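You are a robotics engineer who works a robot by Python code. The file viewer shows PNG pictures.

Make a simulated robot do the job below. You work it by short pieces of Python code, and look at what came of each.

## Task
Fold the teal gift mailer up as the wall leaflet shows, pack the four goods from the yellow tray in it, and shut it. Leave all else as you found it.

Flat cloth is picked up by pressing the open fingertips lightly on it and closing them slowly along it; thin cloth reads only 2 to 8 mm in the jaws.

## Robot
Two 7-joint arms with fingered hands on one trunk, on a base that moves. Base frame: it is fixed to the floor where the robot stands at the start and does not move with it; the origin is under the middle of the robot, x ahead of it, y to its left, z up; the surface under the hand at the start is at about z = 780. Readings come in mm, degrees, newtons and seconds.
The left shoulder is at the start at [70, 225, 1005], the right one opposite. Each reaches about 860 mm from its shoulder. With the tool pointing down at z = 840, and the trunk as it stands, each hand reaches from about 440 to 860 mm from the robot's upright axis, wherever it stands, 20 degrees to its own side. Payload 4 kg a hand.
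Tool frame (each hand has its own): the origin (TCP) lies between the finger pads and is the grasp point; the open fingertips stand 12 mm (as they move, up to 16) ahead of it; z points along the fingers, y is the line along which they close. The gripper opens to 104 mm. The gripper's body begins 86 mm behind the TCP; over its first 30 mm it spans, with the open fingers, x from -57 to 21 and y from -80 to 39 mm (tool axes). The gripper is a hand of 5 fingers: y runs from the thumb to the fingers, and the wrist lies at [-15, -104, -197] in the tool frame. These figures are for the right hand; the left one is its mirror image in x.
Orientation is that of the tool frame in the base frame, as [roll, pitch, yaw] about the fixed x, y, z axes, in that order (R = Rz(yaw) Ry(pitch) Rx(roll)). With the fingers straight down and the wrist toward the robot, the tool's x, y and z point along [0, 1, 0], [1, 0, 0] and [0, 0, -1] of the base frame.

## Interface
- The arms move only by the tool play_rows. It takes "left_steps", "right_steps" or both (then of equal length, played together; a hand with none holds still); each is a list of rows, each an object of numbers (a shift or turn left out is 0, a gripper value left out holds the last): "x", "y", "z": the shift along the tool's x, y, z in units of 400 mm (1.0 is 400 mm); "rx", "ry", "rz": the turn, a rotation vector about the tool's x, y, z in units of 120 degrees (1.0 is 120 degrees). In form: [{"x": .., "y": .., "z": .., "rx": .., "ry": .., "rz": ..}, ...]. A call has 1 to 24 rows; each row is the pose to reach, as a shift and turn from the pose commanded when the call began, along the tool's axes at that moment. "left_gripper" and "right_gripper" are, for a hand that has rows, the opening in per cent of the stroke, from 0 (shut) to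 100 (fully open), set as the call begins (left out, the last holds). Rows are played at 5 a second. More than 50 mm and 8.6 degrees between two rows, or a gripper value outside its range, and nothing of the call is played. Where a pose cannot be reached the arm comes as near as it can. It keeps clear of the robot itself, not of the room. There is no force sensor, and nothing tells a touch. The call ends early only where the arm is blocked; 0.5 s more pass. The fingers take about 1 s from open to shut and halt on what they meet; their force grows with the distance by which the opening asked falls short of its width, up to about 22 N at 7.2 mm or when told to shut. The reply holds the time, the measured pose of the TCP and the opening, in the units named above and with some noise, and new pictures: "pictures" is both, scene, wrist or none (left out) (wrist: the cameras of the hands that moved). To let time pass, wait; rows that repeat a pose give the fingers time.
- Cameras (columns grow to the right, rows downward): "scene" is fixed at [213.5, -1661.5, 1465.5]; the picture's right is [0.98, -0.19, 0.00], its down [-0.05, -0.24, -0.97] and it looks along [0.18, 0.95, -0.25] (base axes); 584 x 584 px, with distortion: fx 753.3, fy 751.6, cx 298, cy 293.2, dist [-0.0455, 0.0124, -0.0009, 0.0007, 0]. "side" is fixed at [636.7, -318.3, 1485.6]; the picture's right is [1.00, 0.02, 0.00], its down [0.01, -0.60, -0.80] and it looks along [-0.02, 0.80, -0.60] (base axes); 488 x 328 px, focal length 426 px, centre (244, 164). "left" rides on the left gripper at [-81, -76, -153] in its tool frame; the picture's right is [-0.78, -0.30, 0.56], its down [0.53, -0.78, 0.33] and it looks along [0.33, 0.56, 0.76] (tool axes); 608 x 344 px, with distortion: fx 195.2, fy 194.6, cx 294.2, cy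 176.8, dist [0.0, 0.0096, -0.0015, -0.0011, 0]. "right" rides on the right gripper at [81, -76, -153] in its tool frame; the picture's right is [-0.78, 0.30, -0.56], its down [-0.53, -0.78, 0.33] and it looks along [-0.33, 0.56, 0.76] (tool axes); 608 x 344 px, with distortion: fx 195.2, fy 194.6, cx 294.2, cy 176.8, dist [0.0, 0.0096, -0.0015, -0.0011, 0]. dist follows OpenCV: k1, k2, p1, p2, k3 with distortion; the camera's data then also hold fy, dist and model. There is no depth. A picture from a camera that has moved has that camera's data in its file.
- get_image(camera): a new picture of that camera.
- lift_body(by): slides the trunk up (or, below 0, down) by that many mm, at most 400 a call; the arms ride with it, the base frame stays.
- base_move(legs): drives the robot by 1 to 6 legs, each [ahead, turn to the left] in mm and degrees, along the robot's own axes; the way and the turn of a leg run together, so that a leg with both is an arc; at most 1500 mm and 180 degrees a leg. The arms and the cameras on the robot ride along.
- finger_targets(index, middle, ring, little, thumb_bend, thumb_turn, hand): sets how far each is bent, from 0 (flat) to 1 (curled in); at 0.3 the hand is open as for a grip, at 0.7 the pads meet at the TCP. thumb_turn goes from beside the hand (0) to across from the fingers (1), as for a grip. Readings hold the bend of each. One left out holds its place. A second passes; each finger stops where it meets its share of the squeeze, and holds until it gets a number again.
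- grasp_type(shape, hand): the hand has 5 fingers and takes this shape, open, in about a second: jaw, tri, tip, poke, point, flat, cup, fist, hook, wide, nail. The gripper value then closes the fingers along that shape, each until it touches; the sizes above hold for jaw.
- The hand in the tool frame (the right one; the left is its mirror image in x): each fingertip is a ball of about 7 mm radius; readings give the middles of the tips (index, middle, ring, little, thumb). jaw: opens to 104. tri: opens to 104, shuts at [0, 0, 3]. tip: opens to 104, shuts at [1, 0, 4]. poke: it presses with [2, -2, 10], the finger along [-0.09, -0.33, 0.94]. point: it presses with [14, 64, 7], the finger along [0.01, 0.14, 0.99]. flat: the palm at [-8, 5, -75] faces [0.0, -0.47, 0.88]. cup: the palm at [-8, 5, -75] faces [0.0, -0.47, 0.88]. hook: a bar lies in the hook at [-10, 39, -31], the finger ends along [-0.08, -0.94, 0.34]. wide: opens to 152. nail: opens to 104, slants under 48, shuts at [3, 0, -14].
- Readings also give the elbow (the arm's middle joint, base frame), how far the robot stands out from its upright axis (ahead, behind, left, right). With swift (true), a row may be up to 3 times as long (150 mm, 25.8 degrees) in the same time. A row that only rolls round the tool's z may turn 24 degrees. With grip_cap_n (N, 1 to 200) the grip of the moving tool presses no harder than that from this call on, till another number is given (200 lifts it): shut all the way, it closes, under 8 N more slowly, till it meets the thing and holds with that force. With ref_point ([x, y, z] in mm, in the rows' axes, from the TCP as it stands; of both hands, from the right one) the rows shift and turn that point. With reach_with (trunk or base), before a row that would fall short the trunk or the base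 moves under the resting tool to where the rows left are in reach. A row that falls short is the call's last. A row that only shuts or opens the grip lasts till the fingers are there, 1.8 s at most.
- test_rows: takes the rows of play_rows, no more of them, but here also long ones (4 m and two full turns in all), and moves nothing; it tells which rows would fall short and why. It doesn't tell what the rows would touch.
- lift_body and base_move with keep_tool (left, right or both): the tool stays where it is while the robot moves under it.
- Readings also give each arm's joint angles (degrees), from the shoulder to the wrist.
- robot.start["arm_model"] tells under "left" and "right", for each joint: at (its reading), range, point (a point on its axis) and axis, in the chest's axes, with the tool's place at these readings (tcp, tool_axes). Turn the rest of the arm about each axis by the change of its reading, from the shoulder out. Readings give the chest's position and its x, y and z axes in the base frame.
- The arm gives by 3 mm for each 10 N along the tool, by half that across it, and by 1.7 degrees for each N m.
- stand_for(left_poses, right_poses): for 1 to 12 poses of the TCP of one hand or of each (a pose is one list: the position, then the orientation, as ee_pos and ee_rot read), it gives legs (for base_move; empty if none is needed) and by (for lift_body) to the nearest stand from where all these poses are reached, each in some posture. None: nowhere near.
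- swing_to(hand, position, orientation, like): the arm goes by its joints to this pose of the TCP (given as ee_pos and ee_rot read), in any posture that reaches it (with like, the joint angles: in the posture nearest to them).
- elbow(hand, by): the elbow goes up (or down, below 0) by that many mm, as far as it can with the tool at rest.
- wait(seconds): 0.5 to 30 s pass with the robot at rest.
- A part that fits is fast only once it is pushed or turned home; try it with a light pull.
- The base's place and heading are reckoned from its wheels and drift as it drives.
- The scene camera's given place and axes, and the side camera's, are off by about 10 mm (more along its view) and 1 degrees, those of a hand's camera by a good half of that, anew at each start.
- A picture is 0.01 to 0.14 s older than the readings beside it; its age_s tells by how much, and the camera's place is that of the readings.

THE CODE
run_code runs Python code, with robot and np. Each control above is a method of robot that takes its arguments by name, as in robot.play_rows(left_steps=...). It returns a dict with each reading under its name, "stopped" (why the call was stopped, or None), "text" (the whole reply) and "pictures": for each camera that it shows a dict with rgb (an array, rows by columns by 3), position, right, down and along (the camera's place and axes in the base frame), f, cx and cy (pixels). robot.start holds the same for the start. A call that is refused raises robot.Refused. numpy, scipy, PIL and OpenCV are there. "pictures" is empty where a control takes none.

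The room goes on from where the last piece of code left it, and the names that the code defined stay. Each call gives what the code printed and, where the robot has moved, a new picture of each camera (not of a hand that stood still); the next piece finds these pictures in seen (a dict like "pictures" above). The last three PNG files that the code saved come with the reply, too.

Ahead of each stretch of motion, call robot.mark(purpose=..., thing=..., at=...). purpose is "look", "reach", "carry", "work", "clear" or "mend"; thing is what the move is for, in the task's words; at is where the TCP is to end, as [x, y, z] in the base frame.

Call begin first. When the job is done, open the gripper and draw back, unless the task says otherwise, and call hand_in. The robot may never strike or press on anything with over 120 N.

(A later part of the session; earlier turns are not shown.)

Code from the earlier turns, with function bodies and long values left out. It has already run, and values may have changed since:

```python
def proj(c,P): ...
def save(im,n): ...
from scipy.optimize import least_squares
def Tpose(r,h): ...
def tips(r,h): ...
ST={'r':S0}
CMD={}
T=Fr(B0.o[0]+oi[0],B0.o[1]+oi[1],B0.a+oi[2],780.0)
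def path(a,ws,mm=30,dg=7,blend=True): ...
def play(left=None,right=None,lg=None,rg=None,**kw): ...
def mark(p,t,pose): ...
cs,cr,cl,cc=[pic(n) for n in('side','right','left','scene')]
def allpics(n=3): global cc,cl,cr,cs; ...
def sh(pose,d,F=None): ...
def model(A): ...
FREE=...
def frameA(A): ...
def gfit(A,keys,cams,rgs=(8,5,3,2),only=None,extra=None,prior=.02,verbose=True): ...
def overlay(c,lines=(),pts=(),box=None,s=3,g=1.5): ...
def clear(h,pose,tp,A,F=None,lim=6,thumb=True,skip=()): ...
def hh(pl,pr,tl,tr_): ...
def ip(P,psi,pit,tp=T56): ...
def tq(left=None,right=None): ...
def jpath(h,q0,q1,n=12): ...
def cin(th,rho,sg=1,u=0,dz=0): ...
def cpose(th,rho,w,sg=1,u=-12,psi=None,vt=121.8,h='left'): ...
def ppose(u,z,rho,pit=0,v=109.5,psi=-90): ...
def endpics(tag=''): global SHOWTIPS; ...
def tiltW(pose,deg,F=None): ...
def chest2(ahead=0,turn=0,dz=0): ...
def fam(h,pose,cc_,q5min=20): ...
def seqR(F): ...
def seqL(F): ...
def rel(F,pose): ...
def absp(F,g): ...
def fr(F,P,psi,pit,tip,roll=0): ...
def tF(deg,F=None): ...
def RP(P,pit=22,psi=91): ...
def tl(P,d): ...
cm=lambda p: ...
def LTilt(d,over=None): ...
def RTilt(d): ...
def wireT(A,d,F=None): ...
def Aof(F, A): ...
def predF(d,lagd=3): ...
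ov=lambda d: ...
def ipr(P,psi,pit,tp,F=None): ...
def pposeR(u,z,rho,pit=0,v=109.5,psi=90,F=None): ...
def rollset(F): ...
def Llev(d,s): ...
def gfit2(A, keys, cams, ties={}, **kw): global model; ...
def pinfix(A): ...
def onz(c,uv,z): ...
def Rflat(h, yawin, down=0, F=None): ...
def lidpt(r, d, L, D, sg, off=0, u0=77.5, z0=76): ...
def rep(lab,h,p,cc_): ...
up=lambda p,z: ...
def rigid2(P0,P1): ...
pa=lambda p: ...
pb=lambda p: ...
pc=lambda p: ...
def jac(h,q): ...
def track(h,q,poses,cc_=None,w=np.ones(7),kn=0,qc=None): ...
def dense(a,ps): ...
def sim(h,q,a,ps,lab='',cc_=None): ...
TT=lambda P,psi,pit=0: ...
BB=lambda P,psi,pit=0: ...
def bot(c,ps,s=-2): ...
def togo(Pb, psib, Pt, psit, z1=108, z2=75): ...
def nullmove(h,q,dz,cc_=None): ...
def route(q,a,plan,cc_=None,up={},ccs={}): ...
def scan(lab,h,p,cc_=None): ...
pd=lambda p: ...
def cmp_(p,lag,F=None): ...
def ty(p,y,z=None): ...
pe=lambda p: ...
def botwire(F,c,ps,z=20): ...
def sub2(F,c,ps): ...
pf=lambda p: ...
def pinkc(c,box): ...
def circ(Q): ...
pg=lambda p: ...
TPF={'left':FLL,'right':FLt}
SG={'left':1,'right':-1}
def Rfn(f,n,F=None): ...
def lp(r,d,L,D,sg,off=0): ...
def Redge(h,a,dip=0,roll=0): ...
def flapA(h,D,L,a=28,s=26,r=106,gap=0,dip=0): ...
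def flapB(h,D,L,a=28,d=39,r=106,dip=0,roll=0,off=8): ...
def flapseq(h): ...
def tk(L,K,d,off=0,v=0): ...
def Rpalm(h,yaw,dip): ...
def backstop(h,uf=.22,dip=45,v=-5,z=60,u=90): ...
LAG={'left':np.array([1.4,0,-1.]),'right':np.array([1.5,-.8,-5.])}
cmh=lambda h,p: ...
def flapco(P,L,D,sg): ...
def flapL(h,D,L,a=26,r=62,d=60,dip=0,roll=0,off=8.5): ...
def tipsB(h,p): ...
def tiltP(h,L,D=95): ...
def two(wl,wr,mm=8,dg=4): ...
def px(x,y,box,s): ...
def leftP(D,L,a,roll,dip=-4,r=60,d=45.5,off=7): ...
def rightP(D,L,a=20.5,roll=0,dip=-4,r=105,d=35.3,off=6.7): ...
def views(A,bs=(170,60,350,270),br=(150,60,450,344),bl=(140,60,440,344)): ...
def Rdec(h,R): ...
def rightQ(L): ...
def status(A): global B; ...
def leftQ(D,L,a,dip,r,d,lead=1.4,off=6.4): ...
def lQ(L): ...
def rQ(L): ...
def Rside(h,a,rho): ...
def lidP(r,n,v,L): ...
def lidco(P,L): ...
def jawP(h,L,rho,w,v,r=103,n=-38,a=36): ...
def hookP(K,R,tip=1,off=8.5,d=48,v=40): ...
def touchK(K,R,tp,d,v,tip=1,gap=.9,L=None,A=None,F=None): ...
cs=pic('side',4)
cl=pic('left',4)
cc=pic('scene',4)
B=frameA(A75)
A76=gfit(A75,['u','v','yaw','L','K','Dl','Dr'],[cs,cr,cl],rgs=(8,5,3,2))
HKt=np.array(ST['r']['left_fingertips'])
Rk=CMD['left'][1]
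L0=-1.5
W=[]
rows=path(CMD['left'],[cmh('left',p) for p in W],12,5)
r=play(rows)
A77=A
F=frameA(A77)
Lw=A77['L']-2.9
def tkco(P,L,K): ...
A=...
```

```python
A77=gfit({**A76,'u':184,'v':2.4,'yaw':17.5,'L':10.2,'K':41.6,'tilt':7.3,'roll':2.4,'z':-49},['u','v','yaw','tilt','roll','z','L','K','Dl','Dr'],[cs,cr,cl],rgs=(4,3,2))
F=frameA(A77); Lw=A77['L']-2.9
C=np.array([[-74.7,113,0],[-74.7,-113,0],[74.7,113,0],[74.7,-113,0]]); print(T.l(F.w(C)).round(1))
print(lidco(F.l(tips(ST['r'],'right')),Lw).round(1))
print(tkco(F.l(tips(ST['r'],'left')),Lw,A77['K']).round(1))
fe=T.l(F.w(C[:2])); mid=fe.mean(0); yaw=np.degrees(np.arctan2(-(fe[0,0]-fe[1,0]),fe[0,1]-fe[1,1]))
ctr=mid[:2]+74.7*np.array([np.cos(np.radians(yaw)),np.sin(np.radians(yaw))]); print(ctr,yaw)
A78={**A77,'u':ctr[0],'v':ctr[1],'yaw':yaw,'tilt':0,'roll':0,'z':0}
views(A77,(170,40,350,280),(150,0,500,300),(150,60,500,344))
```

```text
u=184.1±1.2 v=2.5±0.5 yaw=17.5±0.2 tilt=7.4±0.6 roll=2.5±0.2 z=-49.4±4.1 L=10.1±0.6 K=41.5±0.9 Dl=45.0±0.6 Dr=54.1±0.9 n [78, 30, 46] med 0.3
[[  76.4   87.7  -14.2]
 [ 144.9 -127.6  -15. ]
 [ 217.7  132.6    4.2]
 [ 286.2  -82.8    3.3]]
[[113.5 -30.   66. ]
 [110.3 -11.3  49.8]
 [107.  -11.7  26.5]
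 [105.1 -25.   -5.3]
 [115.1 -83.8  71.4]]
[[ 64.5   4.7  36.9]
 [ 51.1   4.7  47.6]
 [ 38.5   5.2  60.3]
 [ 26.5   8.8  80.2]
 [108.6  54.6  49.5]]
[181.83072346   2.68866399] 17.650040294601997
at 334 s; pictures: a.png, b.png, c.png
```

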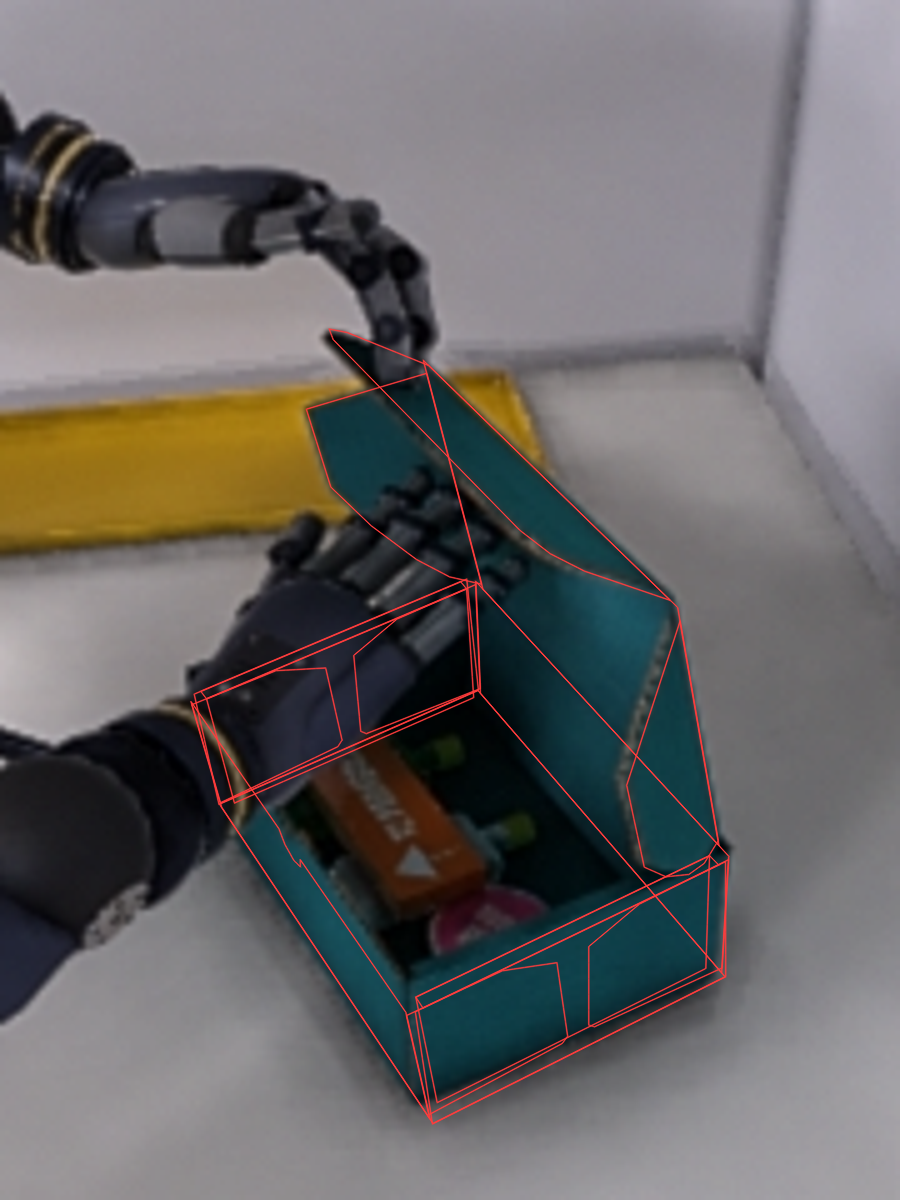

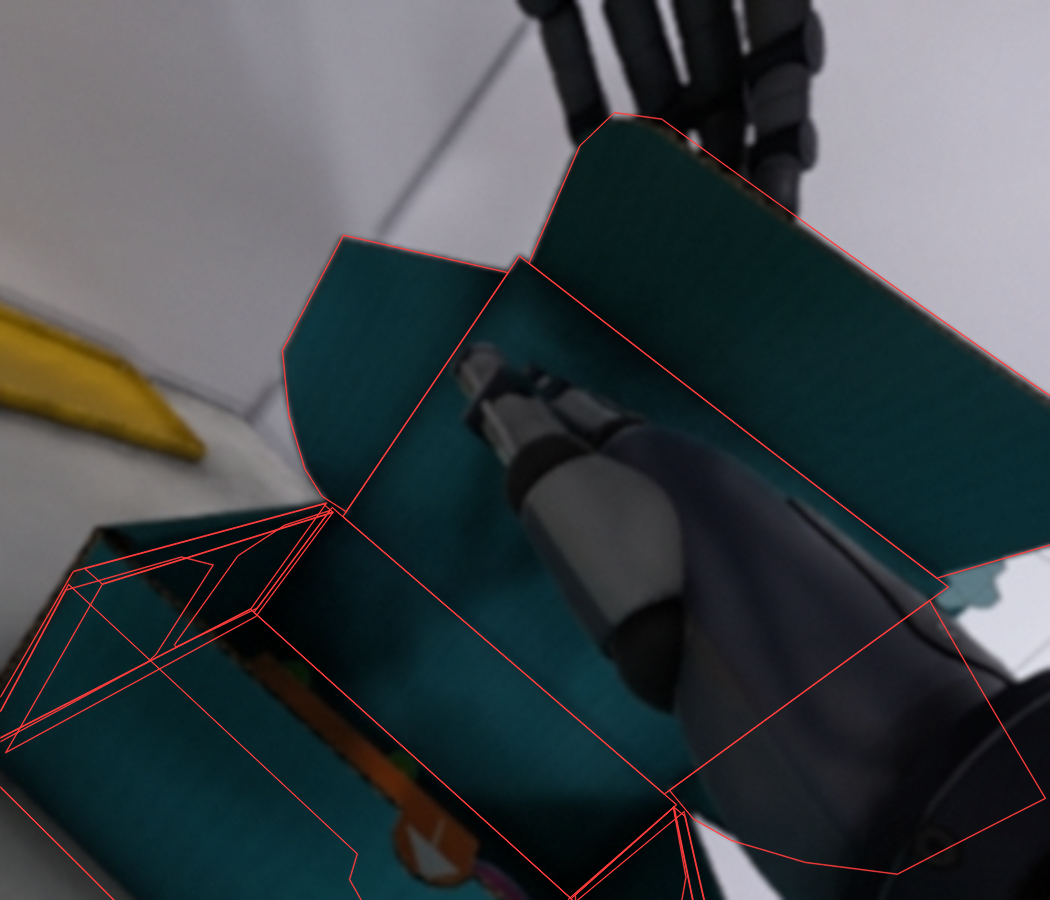

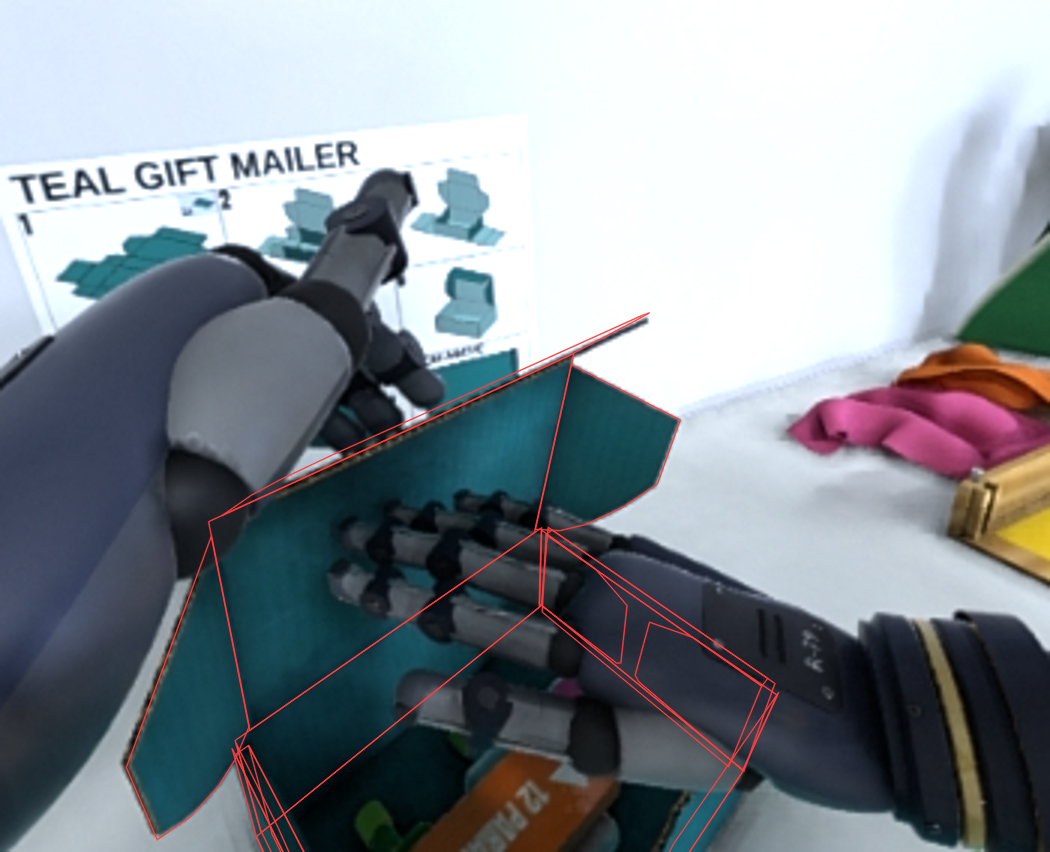

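```python
print(onz(cs,np.array([[207.6,173.6],[252,233.6],[315.5,209.5]]),77),onz(cr,np.array([[183.3,176.]]),77),onz(cs,np.array([[253.6,260.5],[312.8,235.5]]),0))
for u,v,yaw,L,K,Bb in [(178,3,17.5,15,42,90),(180,5,17.5,15,42,91),(176,2,18,14,44,89)]:
    A=gfit({**A76,'u':u,'v':v,'yaw':yaw,'L':L,'K':K,'B':Bb},['u','v','yaw','B','F','L','K','Dl','Dr'],[cs,cr,cl],rgs=(4,3,2))
A77=A
views(A77,(170,40,350,280),(150,0,500,300),(150,60,500,344))
```

```text
[[  66.18599861   84.33560682   77.        ]
 [ 135.82094668 -122.86767564   77.        ]
 [ 282.66814174  -76.50437355   77.        ]] [[66.42721884 83.86498542 77.        ]] [[ 139.05042025 -128.31308609    0.        ]
 [ 283.29196028  -80.18322949    0.        ]]
u=171.1±0.7 v=-4.9±0.7 yaw=18.8±0.2 B=89.3±0.8 F=91.0±1.5 L=10.5±1.0 K=49.5±1.3 Dl=39.4±1.0 Dr=59.5±1.2 n [75, 29, 39] med 0.53
u=180.9±0.7 v=-0.2±0.7 yaw=18.9±0.3 B=94.4±1.0 F=93.4±1.6 L=6.8±1.3 K=48.7±0.9 Dl=39.6±0.9 Dr=60.8±1.4 n [77, 29, 46] med 0.65
u=170.7±0.5 v=-5.8±0.5 yaw=19.0±0.2 B=88.8±0.7 F=90.7±0.6 L=11.3±1.1 K=49.4±1.2 Dl=38.7±1.0 Dr=59.5±1.2 n [71, 29, 33] med 0.47
at 334 s; pictures: a.png, b.png, c.png
```

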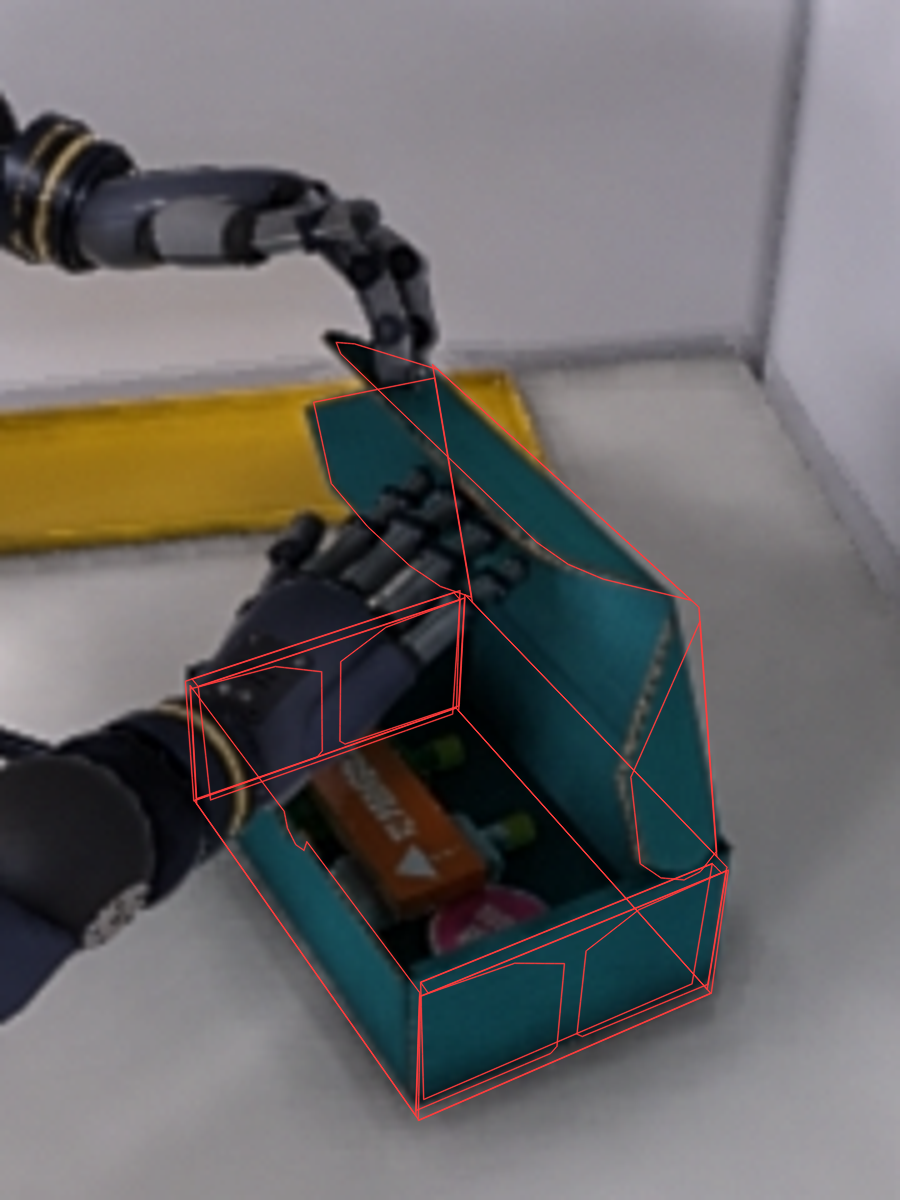

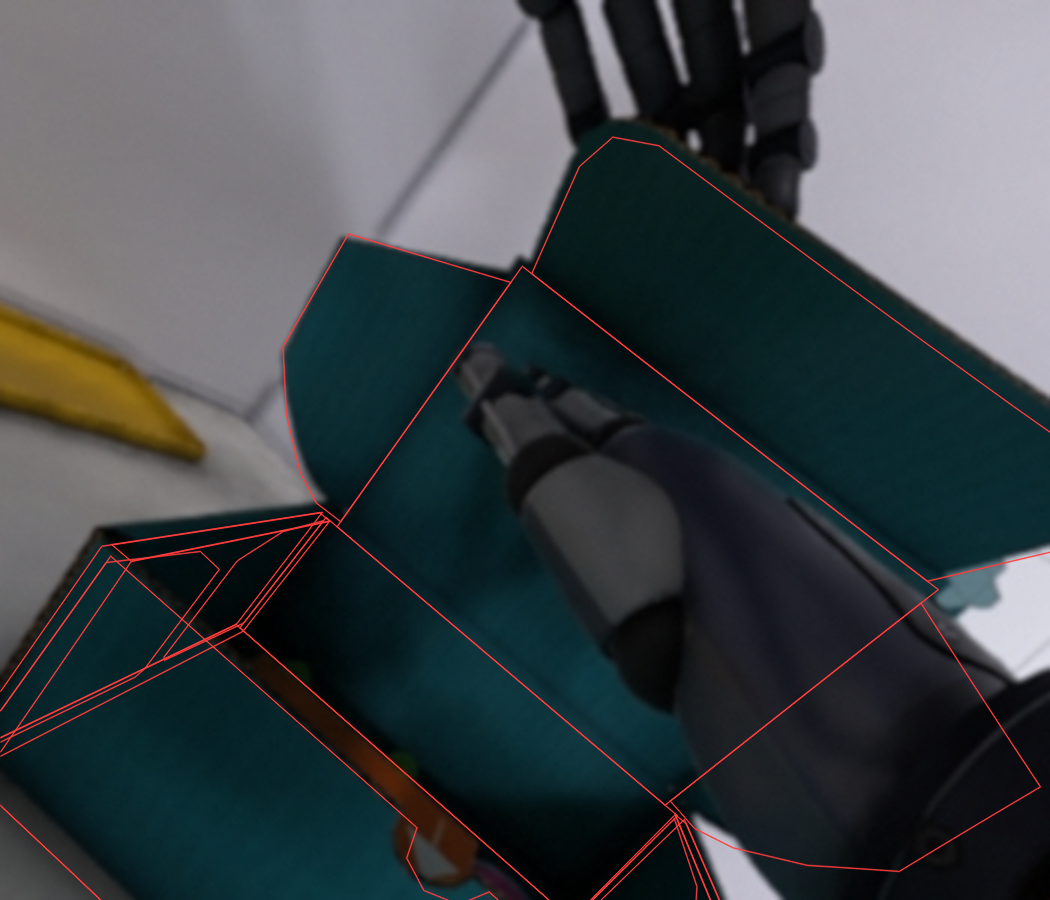

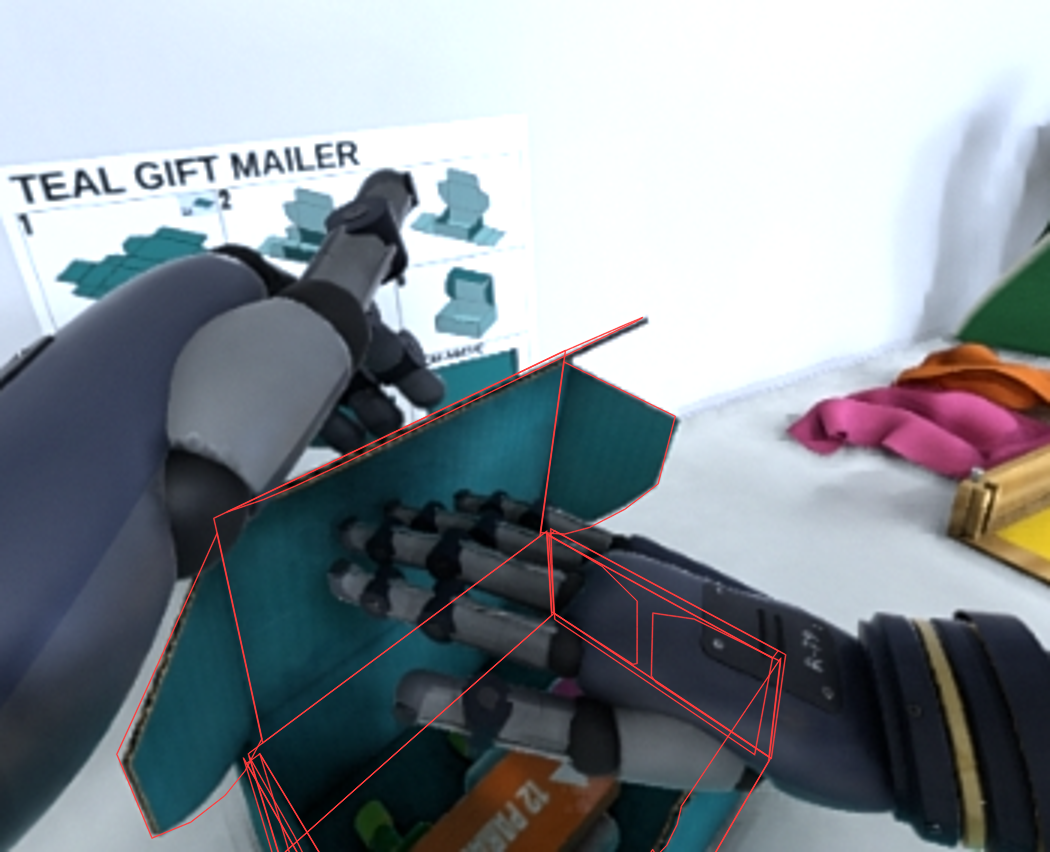

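```python
A={**A76,'u':175,'v':4.2,'yaw':18,'L':16,'K':43,'B':87.5}
A=gfit(A,['u','v','yaw','F'],[cs,cr,cl],rgs=(3,2,2),only=('F','Sl','Sr','floor','Tl','Tr'))
print(FREE)
A=gfit(A,['L','K'],[cs,cr,cl],rgs=(5,3,2),only=('L','K','Dl','Dr'))
A77=A
views(A77,(170,40,350,280),(150,0,500,300),(150,60,500,344))
```

```text
u=175.6±15.6 v=2.4±16.0 yaw=16.3±11.5 F=87.4±25.0 n [11, 0, 9] med 0.1
{'F': [1, 6], 'K': range(0, 7), 'efl': range(0, 5), 'efr': range(0, 5), 'ebl': range(0, 5), 'ebr': range(0, 5), 'Sl': [0, 2], 'Sr': [0, 2], 'Il': range(0, 3), 'Ir': range(0, 3), 'Dl': range(0, 6), 'Dr': range(0, 6)}
L=16.7±0.2 K=41.5±0.8 n [32, 20, 34] med 1.09
at 334 s; pictures: a.png, b.png, c.png
```

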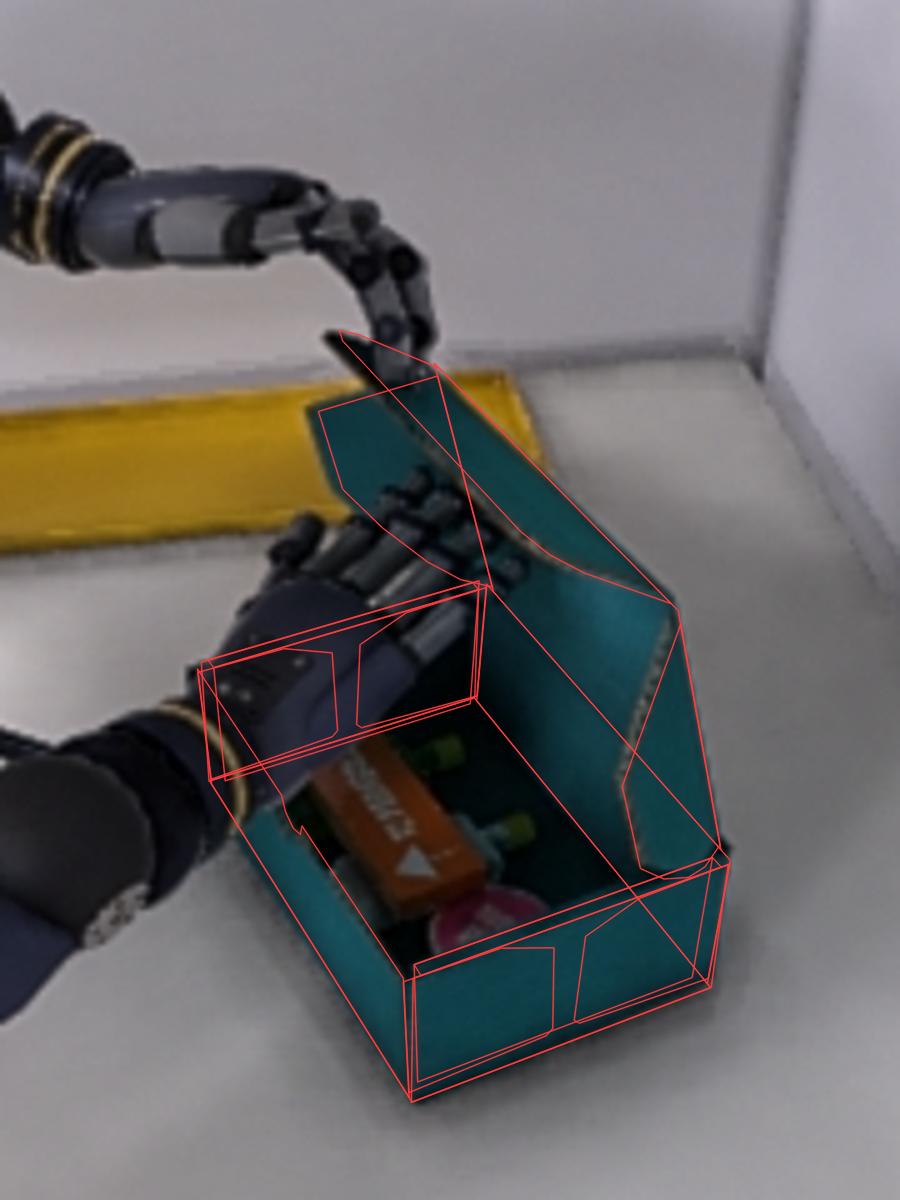

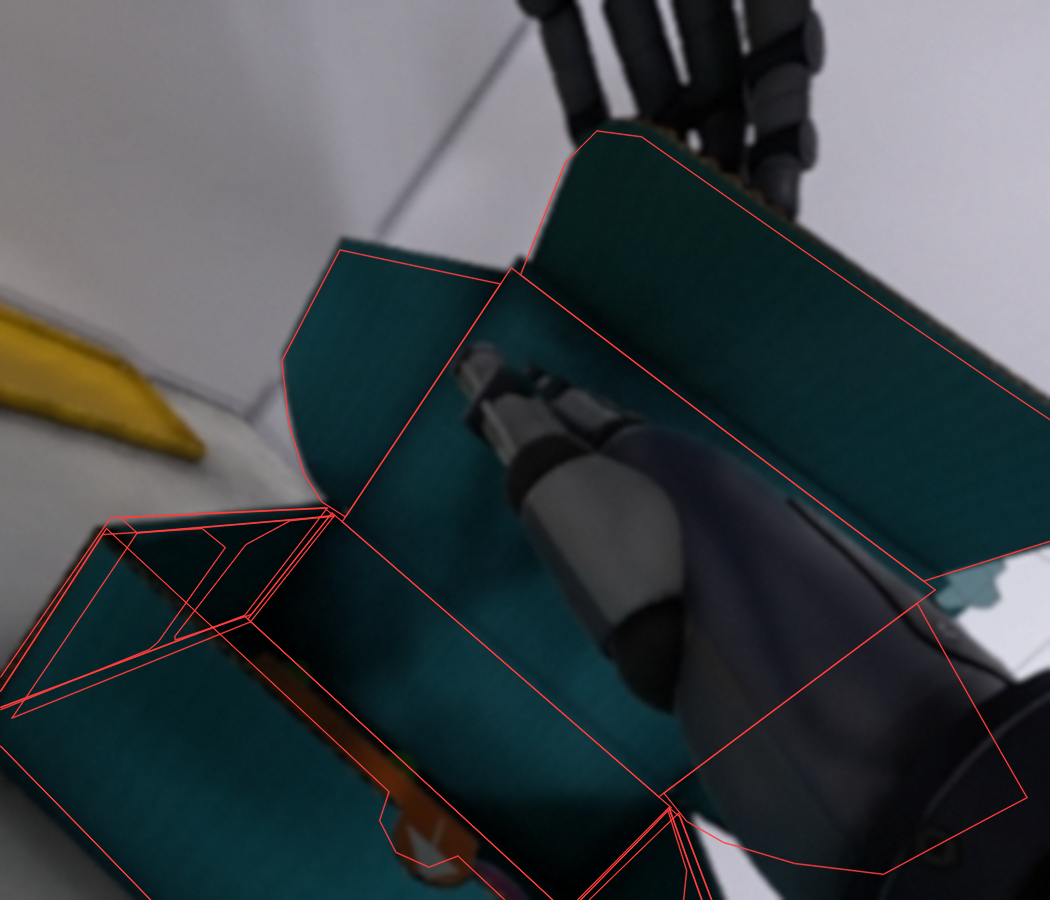

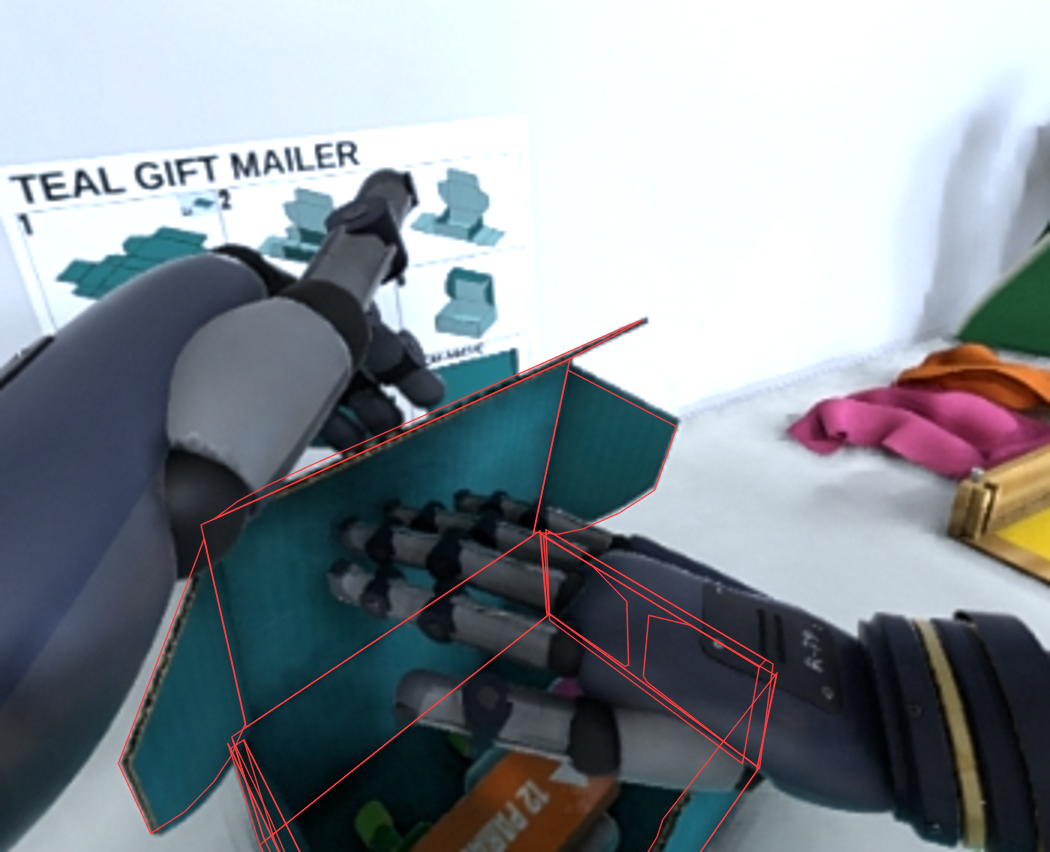

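```python
EX={'floor':[0,1,2,3],'Sl':[0,1,2],'Sr':[0,1,2],'F':[0,1,6,7],'B':[0,2]}
def fit(A,keys=('u','v','yaw','L','K','Dl','Dr'),rgs=(4,3,2),cams=None): return gfit(A,list(keys),cams or [cs,cr,cl],rgs=rgs,extra=EX)
A=fit({**A76,'u':175,'v':4.2,'yaw':18.2,'L':16.5,'K':42,'B':87.5},rgs=(2,2))
A=fit(A,('u','v','yaw','L','K','Dl','Dr','B','F'),rgs=(2,2))
A77=A
views(A77,(170,40,350,280),(150,0,500,300),(150,60,500,344))
F=frameA(A77); Lw=A77['L']-(90-A77['B'])
print(lidco(F.l(tips(ST['r'],'right')),Lw).round(1)); print(tkco(F.l(tips(ST['r'],'left')),Lw,A77['K']).round(1))
```

```text
u=172.5±0.3 v=0.4±0.3 yaw=19.2±0.2 L=18.7±0.4 K=35.3±1.2 Dl=34.0±1.2 Dr=52.9±1.1 n [109, 15, 44] med 0.32
u=172.9±0.3 v=0.1±0.3 yaw=18.7±0.2 L=16.7±0.8 K=36.3±1.2 Dl=34.8±1.1 Dr=51.0±1.0 B=88.7±0.5 F=100.3±1.1 n [114, 14, 48] med 0.3
[[117.9 -26.8  64.6]
 [114.3  -8.4  48.1]
 [111.1  -9.3  24.8]
 [109.5 -23.2  -6.8]
 [120.5 -80.4  71. ]]
[[ 65.7   5.1  35.7]
 [ 52.3   6.2  46.3]
 [ 39.6   7.7  58.8]
 [ 27.6  12.5  78.5]
 [113.2  51.8  48.3]]
at 334 s; pictures: a.png, b.png, c.png
```

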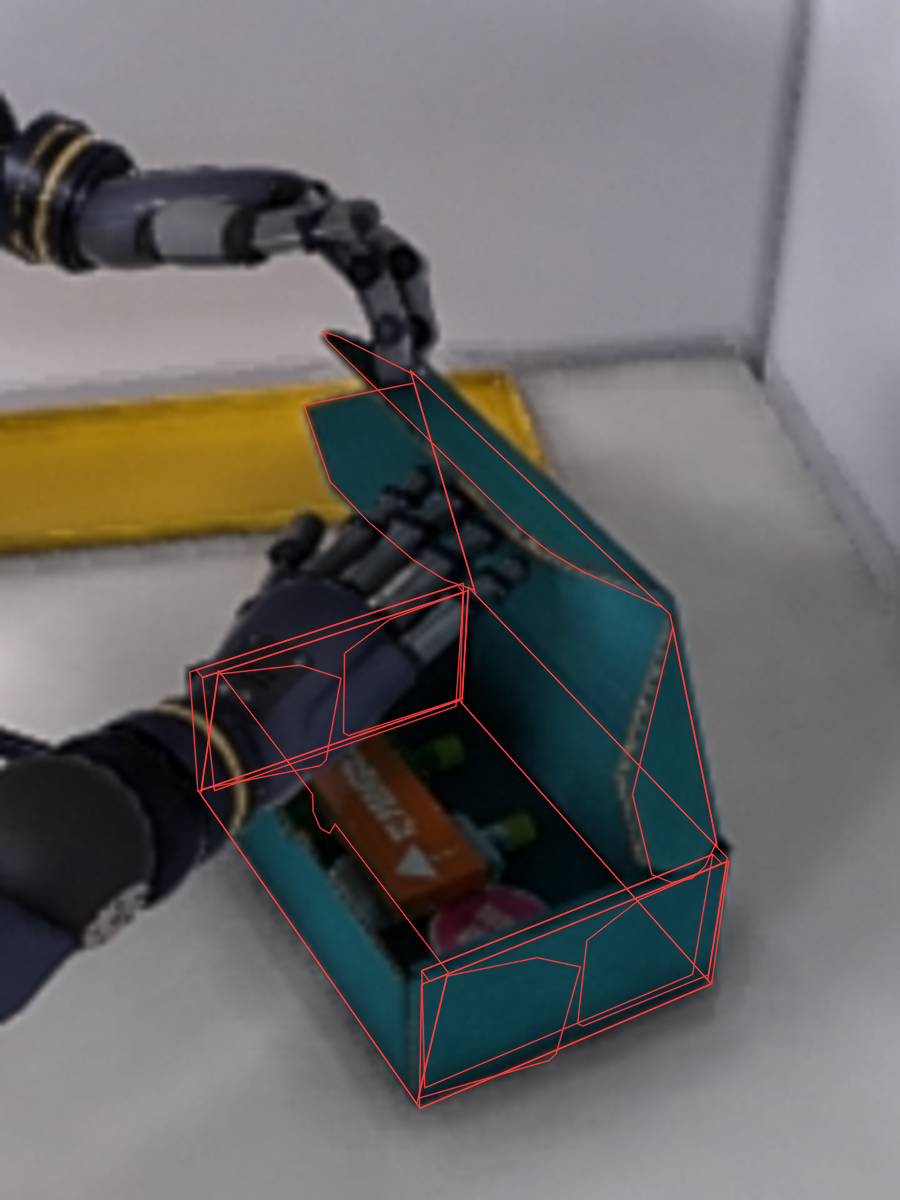

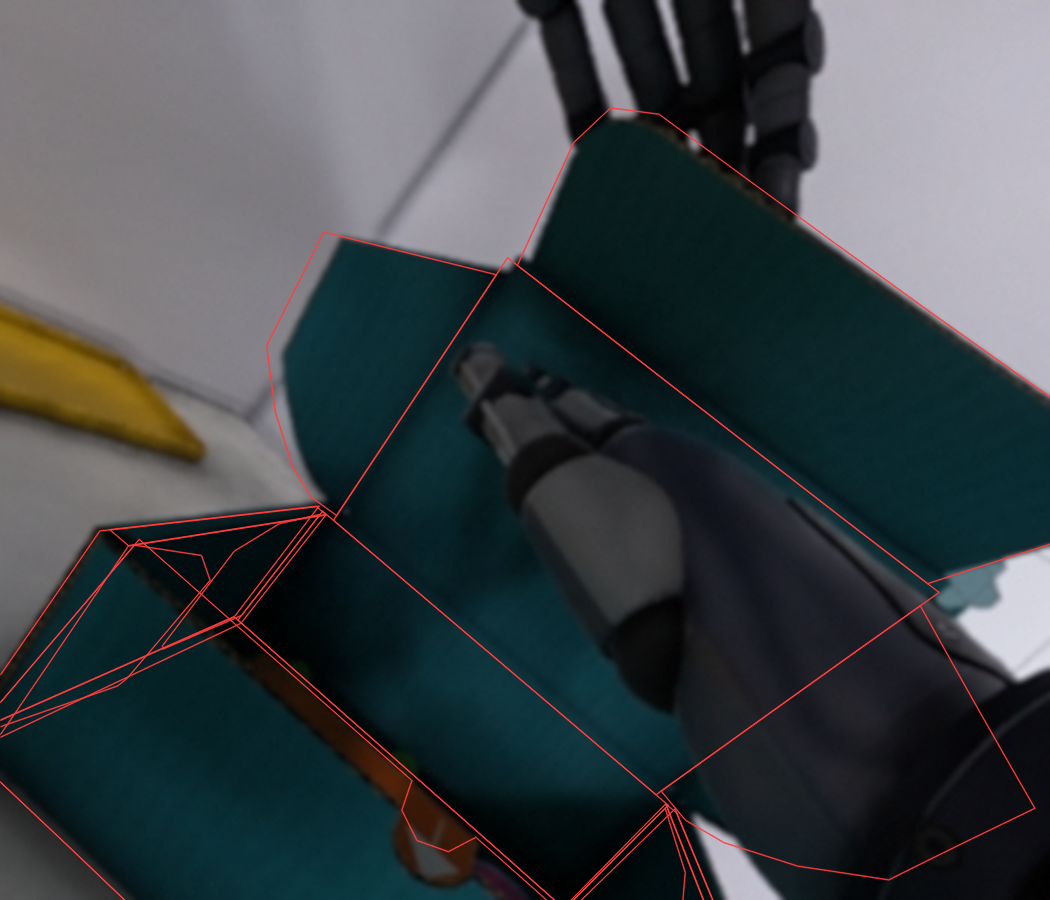

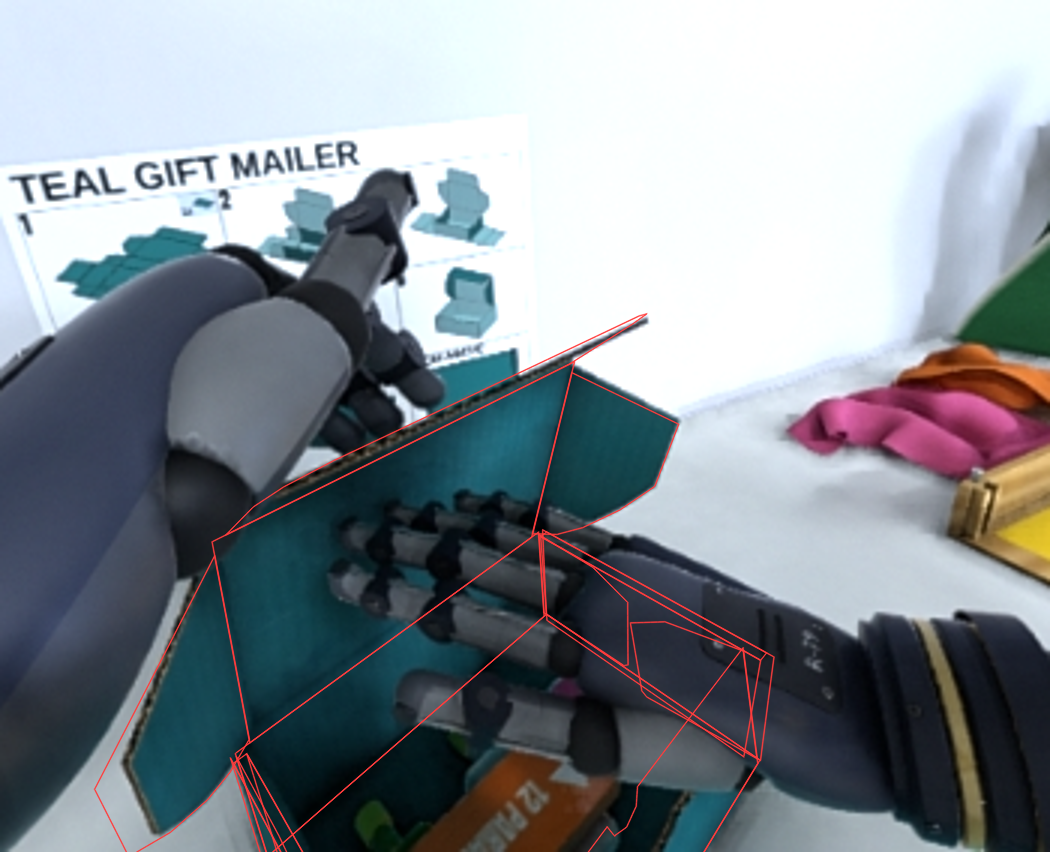

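```python
def mpt(A,name):
    M=model(A)
    return {'FRt':M['Sr'][0][1],'FRb':M['Sr'][0][0],'BRt':M['Sr'][0][2],'BRb':M['Sr'][0][3],'FLt':M['Sl'][0][1],'FLb':M['Sl'][0][0],'BLt':M['Sl'][0][2],
      'LR':M['L'][0][1],'LL':M['L'][0][2],'r115':M['Dr'][0][5],'r65':M['Dr'][0][4],'l115':M['Dl'][0][5],'l65':M['Dl'][0][4]}[name]
def pfit(A,keys,obs):
    def f(x):
        A2={**A,**dict(zip(keys,x))}; F=frameA(A2)
        return np.concatenate([np.ravel(proj(c,F.w(mpt(A2,n))[None]))-np.array(uv) for c,n,uv in obs])
    o=least_squares(f,[A[k] for k in keys],loss='soft_l1'); print(dict(zip(keys,o.x.round(1))),o.fun.reshape(-1,2).round(1).tolist())
    return {**A,**dict(zip(keys,map(float,o.x)))}
obs=[(cs,'FRb',(253.7,260.3)),(cs,'FRt',(252,236.3)),(cs,'BRt',(315.8,209.3)),(cs,'BRb',(312.8,235.3)),(cs,'LR',(305.3,160.8)),(cs,'r115',(293.7,196.2)),(cs,'r65',(298,213.7)),(cs,'l115',(231,121.7)),(cs,'l65',(235.5,136.7)),
 (cr,'FLt',(182.9,175.8)),(cr,'FLb',(140,242.9)),(cr,'l115',(264.2,79.2)),(cr,'l65',(244.6,117.9)),(cr,'LL',(323.75,85.4)),
 (cl,'r115',(375.7,199.3)),(cl,'r65',(369,221.7)),(cl,'l115',(191.7,313.3)),(cl,'l65',(202.7,337.7)),(cl,'LR',(339.3,179.3))]
A77=pfit({**A76,'u':175,'v':2,'yaw':18,'L':16,'K':42},['u','v','yaw','L','Dl','Dr','B'],obs)
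F=frameA(A77); Lw=A77['L']-(90-A77['B'])
print(lidco(F.l(tips(ST['r'],'right')),Lw).round(1)); print(tkco(F.l(tips(ST['r'],'left')),Lw,A77['K']).round(1))
views(A77,(170,40,350,280),(150,0,500,300),(150,60,500,344))
```

```text
{'u': np.float64(175.3), 'v': np.float64(0.0), 'yaw': np.float64(17.2), 'L': np.float64(10.0), 'Dl': np.float64(45.5), 'Dr': np.float64(55.0), 'B': np.float64(91.7)} [[-0.8, 0.7], [1.3, -0.1], [-0.1, 3.3], [-0.5, 1.8], [1.0, 0.4], [1.0, -0.2], [-0.7, -0.7], [0.9, -0.2], [0.5, 0.8], [3.7, -0.7], [-0.5, -0.0], [0.3, 0.7], [-1.2, -0.2], [-2.2, 2.5], [0.0, 0.2], [0.3, -0.2], [-0.1, 0.3], [0.0, 1.9], [-0.0, -1.4]]
[[116.6 -38.2  65.9]
 [114.2 -19.2  49.9]
 [110.8 -19.3  26.6]
 [108.2 -32.3  -5.3]
 [115.9 -92.   71. ]]
[[ 74.1  -1.8  36.3]
 [ 60.9  -1.3  47.2]
 [ 48.4  -0.4  59.9]
 [ 36.7   3.7  79.9]
 [120.2  46.4  48.6]]
at 334 s; pictures: a.png, b.png, c.png
```

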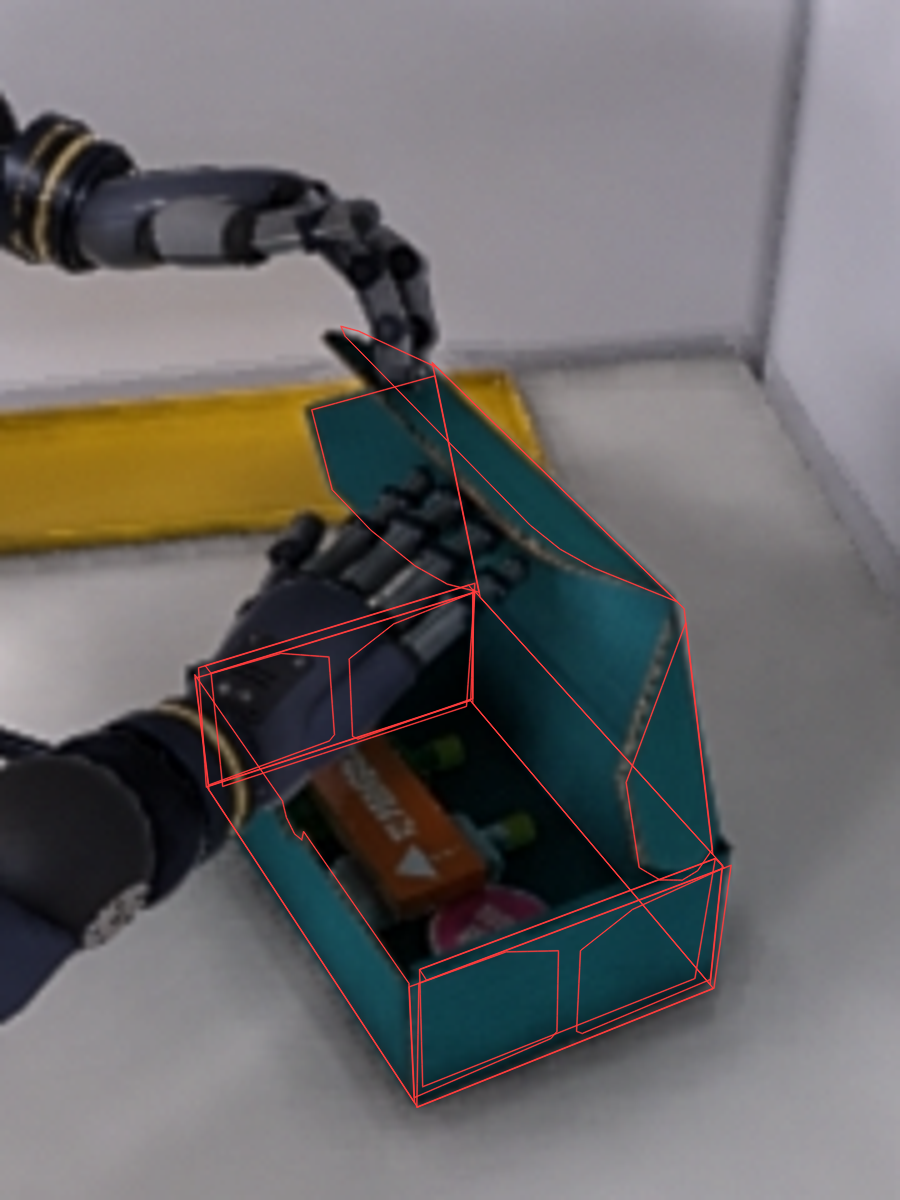

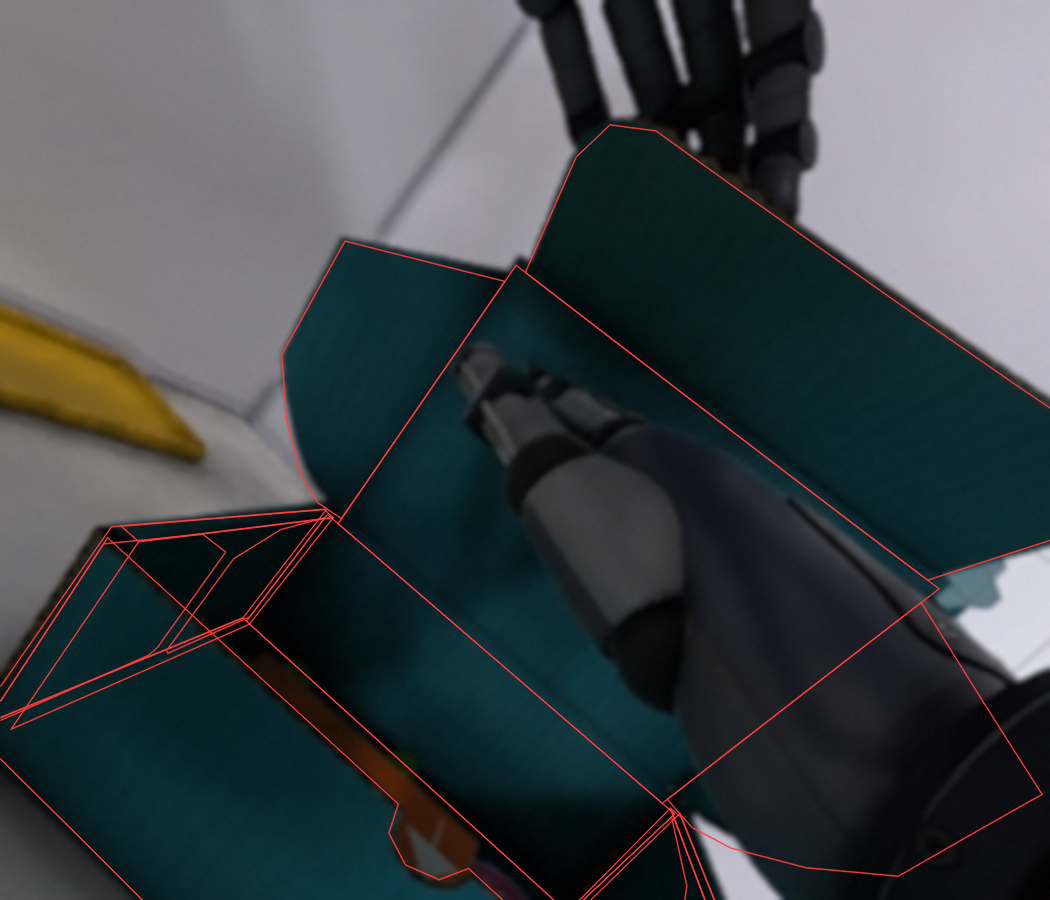

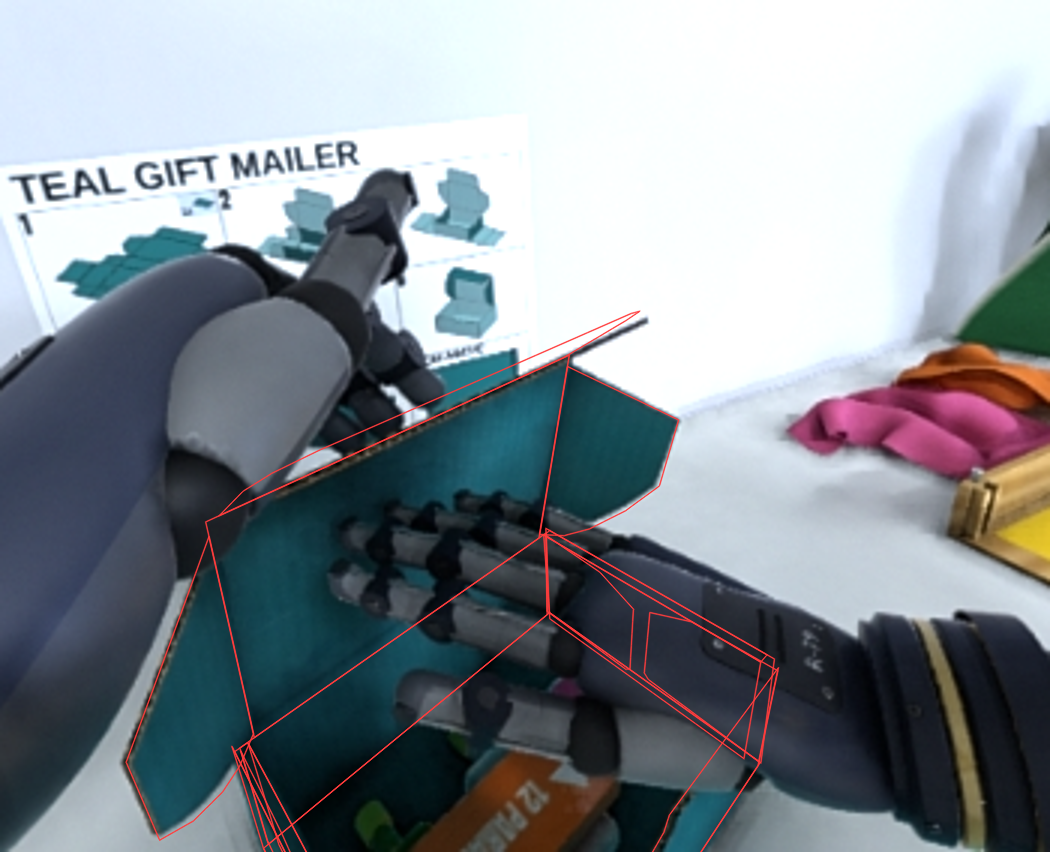

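```python
A77={**A77,'u':174.5,'v':.5,'yaw':17.6,'B':89.8,'L':13.2,'K':45}; B=frameA(A77); HU=75.0; L0=13.0
HKt=np.array(ST['r']['left_fingertips'])
print(lidco(B.l(tips(ST['r'],'right')),L0).round(1)); print(tkco(B.l(tips(ST['r'],'left')),L0,45).round(1))
qn={h:np.array(ST['r'][h+'_joint angles']) for h in SG}
cur={h:Tpose(ST['r'],h) for h in SG}
for h in SG: LAG[h]=cur[h][0]-CMD[h][0]; print(Rdec(h,cur[h][1]) if h=='left' else '',tipsB(h,cur[h]).round().tolist() if h=='right' else B.l(tips(ST['r'],h)).round().tolist())
WL=[];WR=[]
for K,d,ro,dz in[(60,52,62,0),(75,50,67,0),(90,48,72,-5),(104,47,74,-14)]:
    R=Redge('left',43.5,-5,ro)[0]; p,off=touchK(K,R,HKt,d,46,A=A77,gap=0); WL.append(p)
    pr=sh(cur['right'],B.R@np.array([-dz*np.tan(np.radians(L0)),0,dz])); WR.append(pr)
    print(K,off,clear('left',p,HKt,{**A77,'K':K},lim=5),B.l(HKt@p[1].T+p[0])[:4].round().tolist(),clear('right',pr,TPF['right'],{**A77,'K':K},lim=10),round(hh(p,pr,HKt,TPF['right'])))
sim('left',qn['left'],cur['left'],WL,'L')
```

```text
[[116.3 -30.4  65.1]
 [113.5 -11.6  49. ]
 [110.1 -12.   25.7]
 [107.8 -25.2  -6.2]
 [116.8 -84.2  70.5]]
[[ 67.4   8.8  35.7]
 [ 54.1   8.3  46.5]
 [ 41.5   8.3  59.2]
 [ 29.4  11.6  79.1]
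 [109.7  60.3  48.1]]
(np.float64(43.7), np.float64(-5.7), np.float64(39.9)) [[-10.0, 36.0, 261.0], [1.0, 46.0, 253.0], [11.0, 59.0, 246.0], [23.0, 79.0, 243.0], [-19.0, 48.0, 327.0]]
 [[19.0, 65.0, 181.0], [38.0, 48.0, 184.0], [39.0, 25.0, 182.0], [28.0, -6.0, 176.0], [-34.0, 71.0, 170.0]]
60 10.0 ['K:r8 -0'] [[-16.0, 35.0, 248.0], [-5.0, 46.0, 242.0], [6.0, 59.0, 237.0], [18.0, 79.0, 235.0]] ['L:r8 3'] 41
75 11.5 ['K:r8 -0'] [[-19.0, 34.0, 235.0], [-7.0, 46.0, 231.0], [4.0, 60.0, 227.0], [16.0, 80.0, 227.0]] ['L:r8 3'] 31
90 13.0 ['K:l8 -0'] [[-19.0, 34.0, 222.0], [-7.0, 46.0, 219.0], [4.0, 60.0, 217.0], [15.0, 80.0, 219.0]] ['L:r8 3'] 26
104 17.0 ['K:l8 -0'] [[-19.0, 34.0, 214.0], [-7.0, 46.0, 211.0], [4.0, 60.0, 210.0], [15.0, 80.0, 213.0]] ['L:r8 3', 'K:m3 10'] 27
L          q [ 18  33 -39 117  41 -29  14] mg 27(j4) |q6|min 29 err 0.0 elb [-310.  309.  200.] vmax 322 zmin 200 clr [38 86]
at 334 s; pictures: none, as the robot has not moved
```

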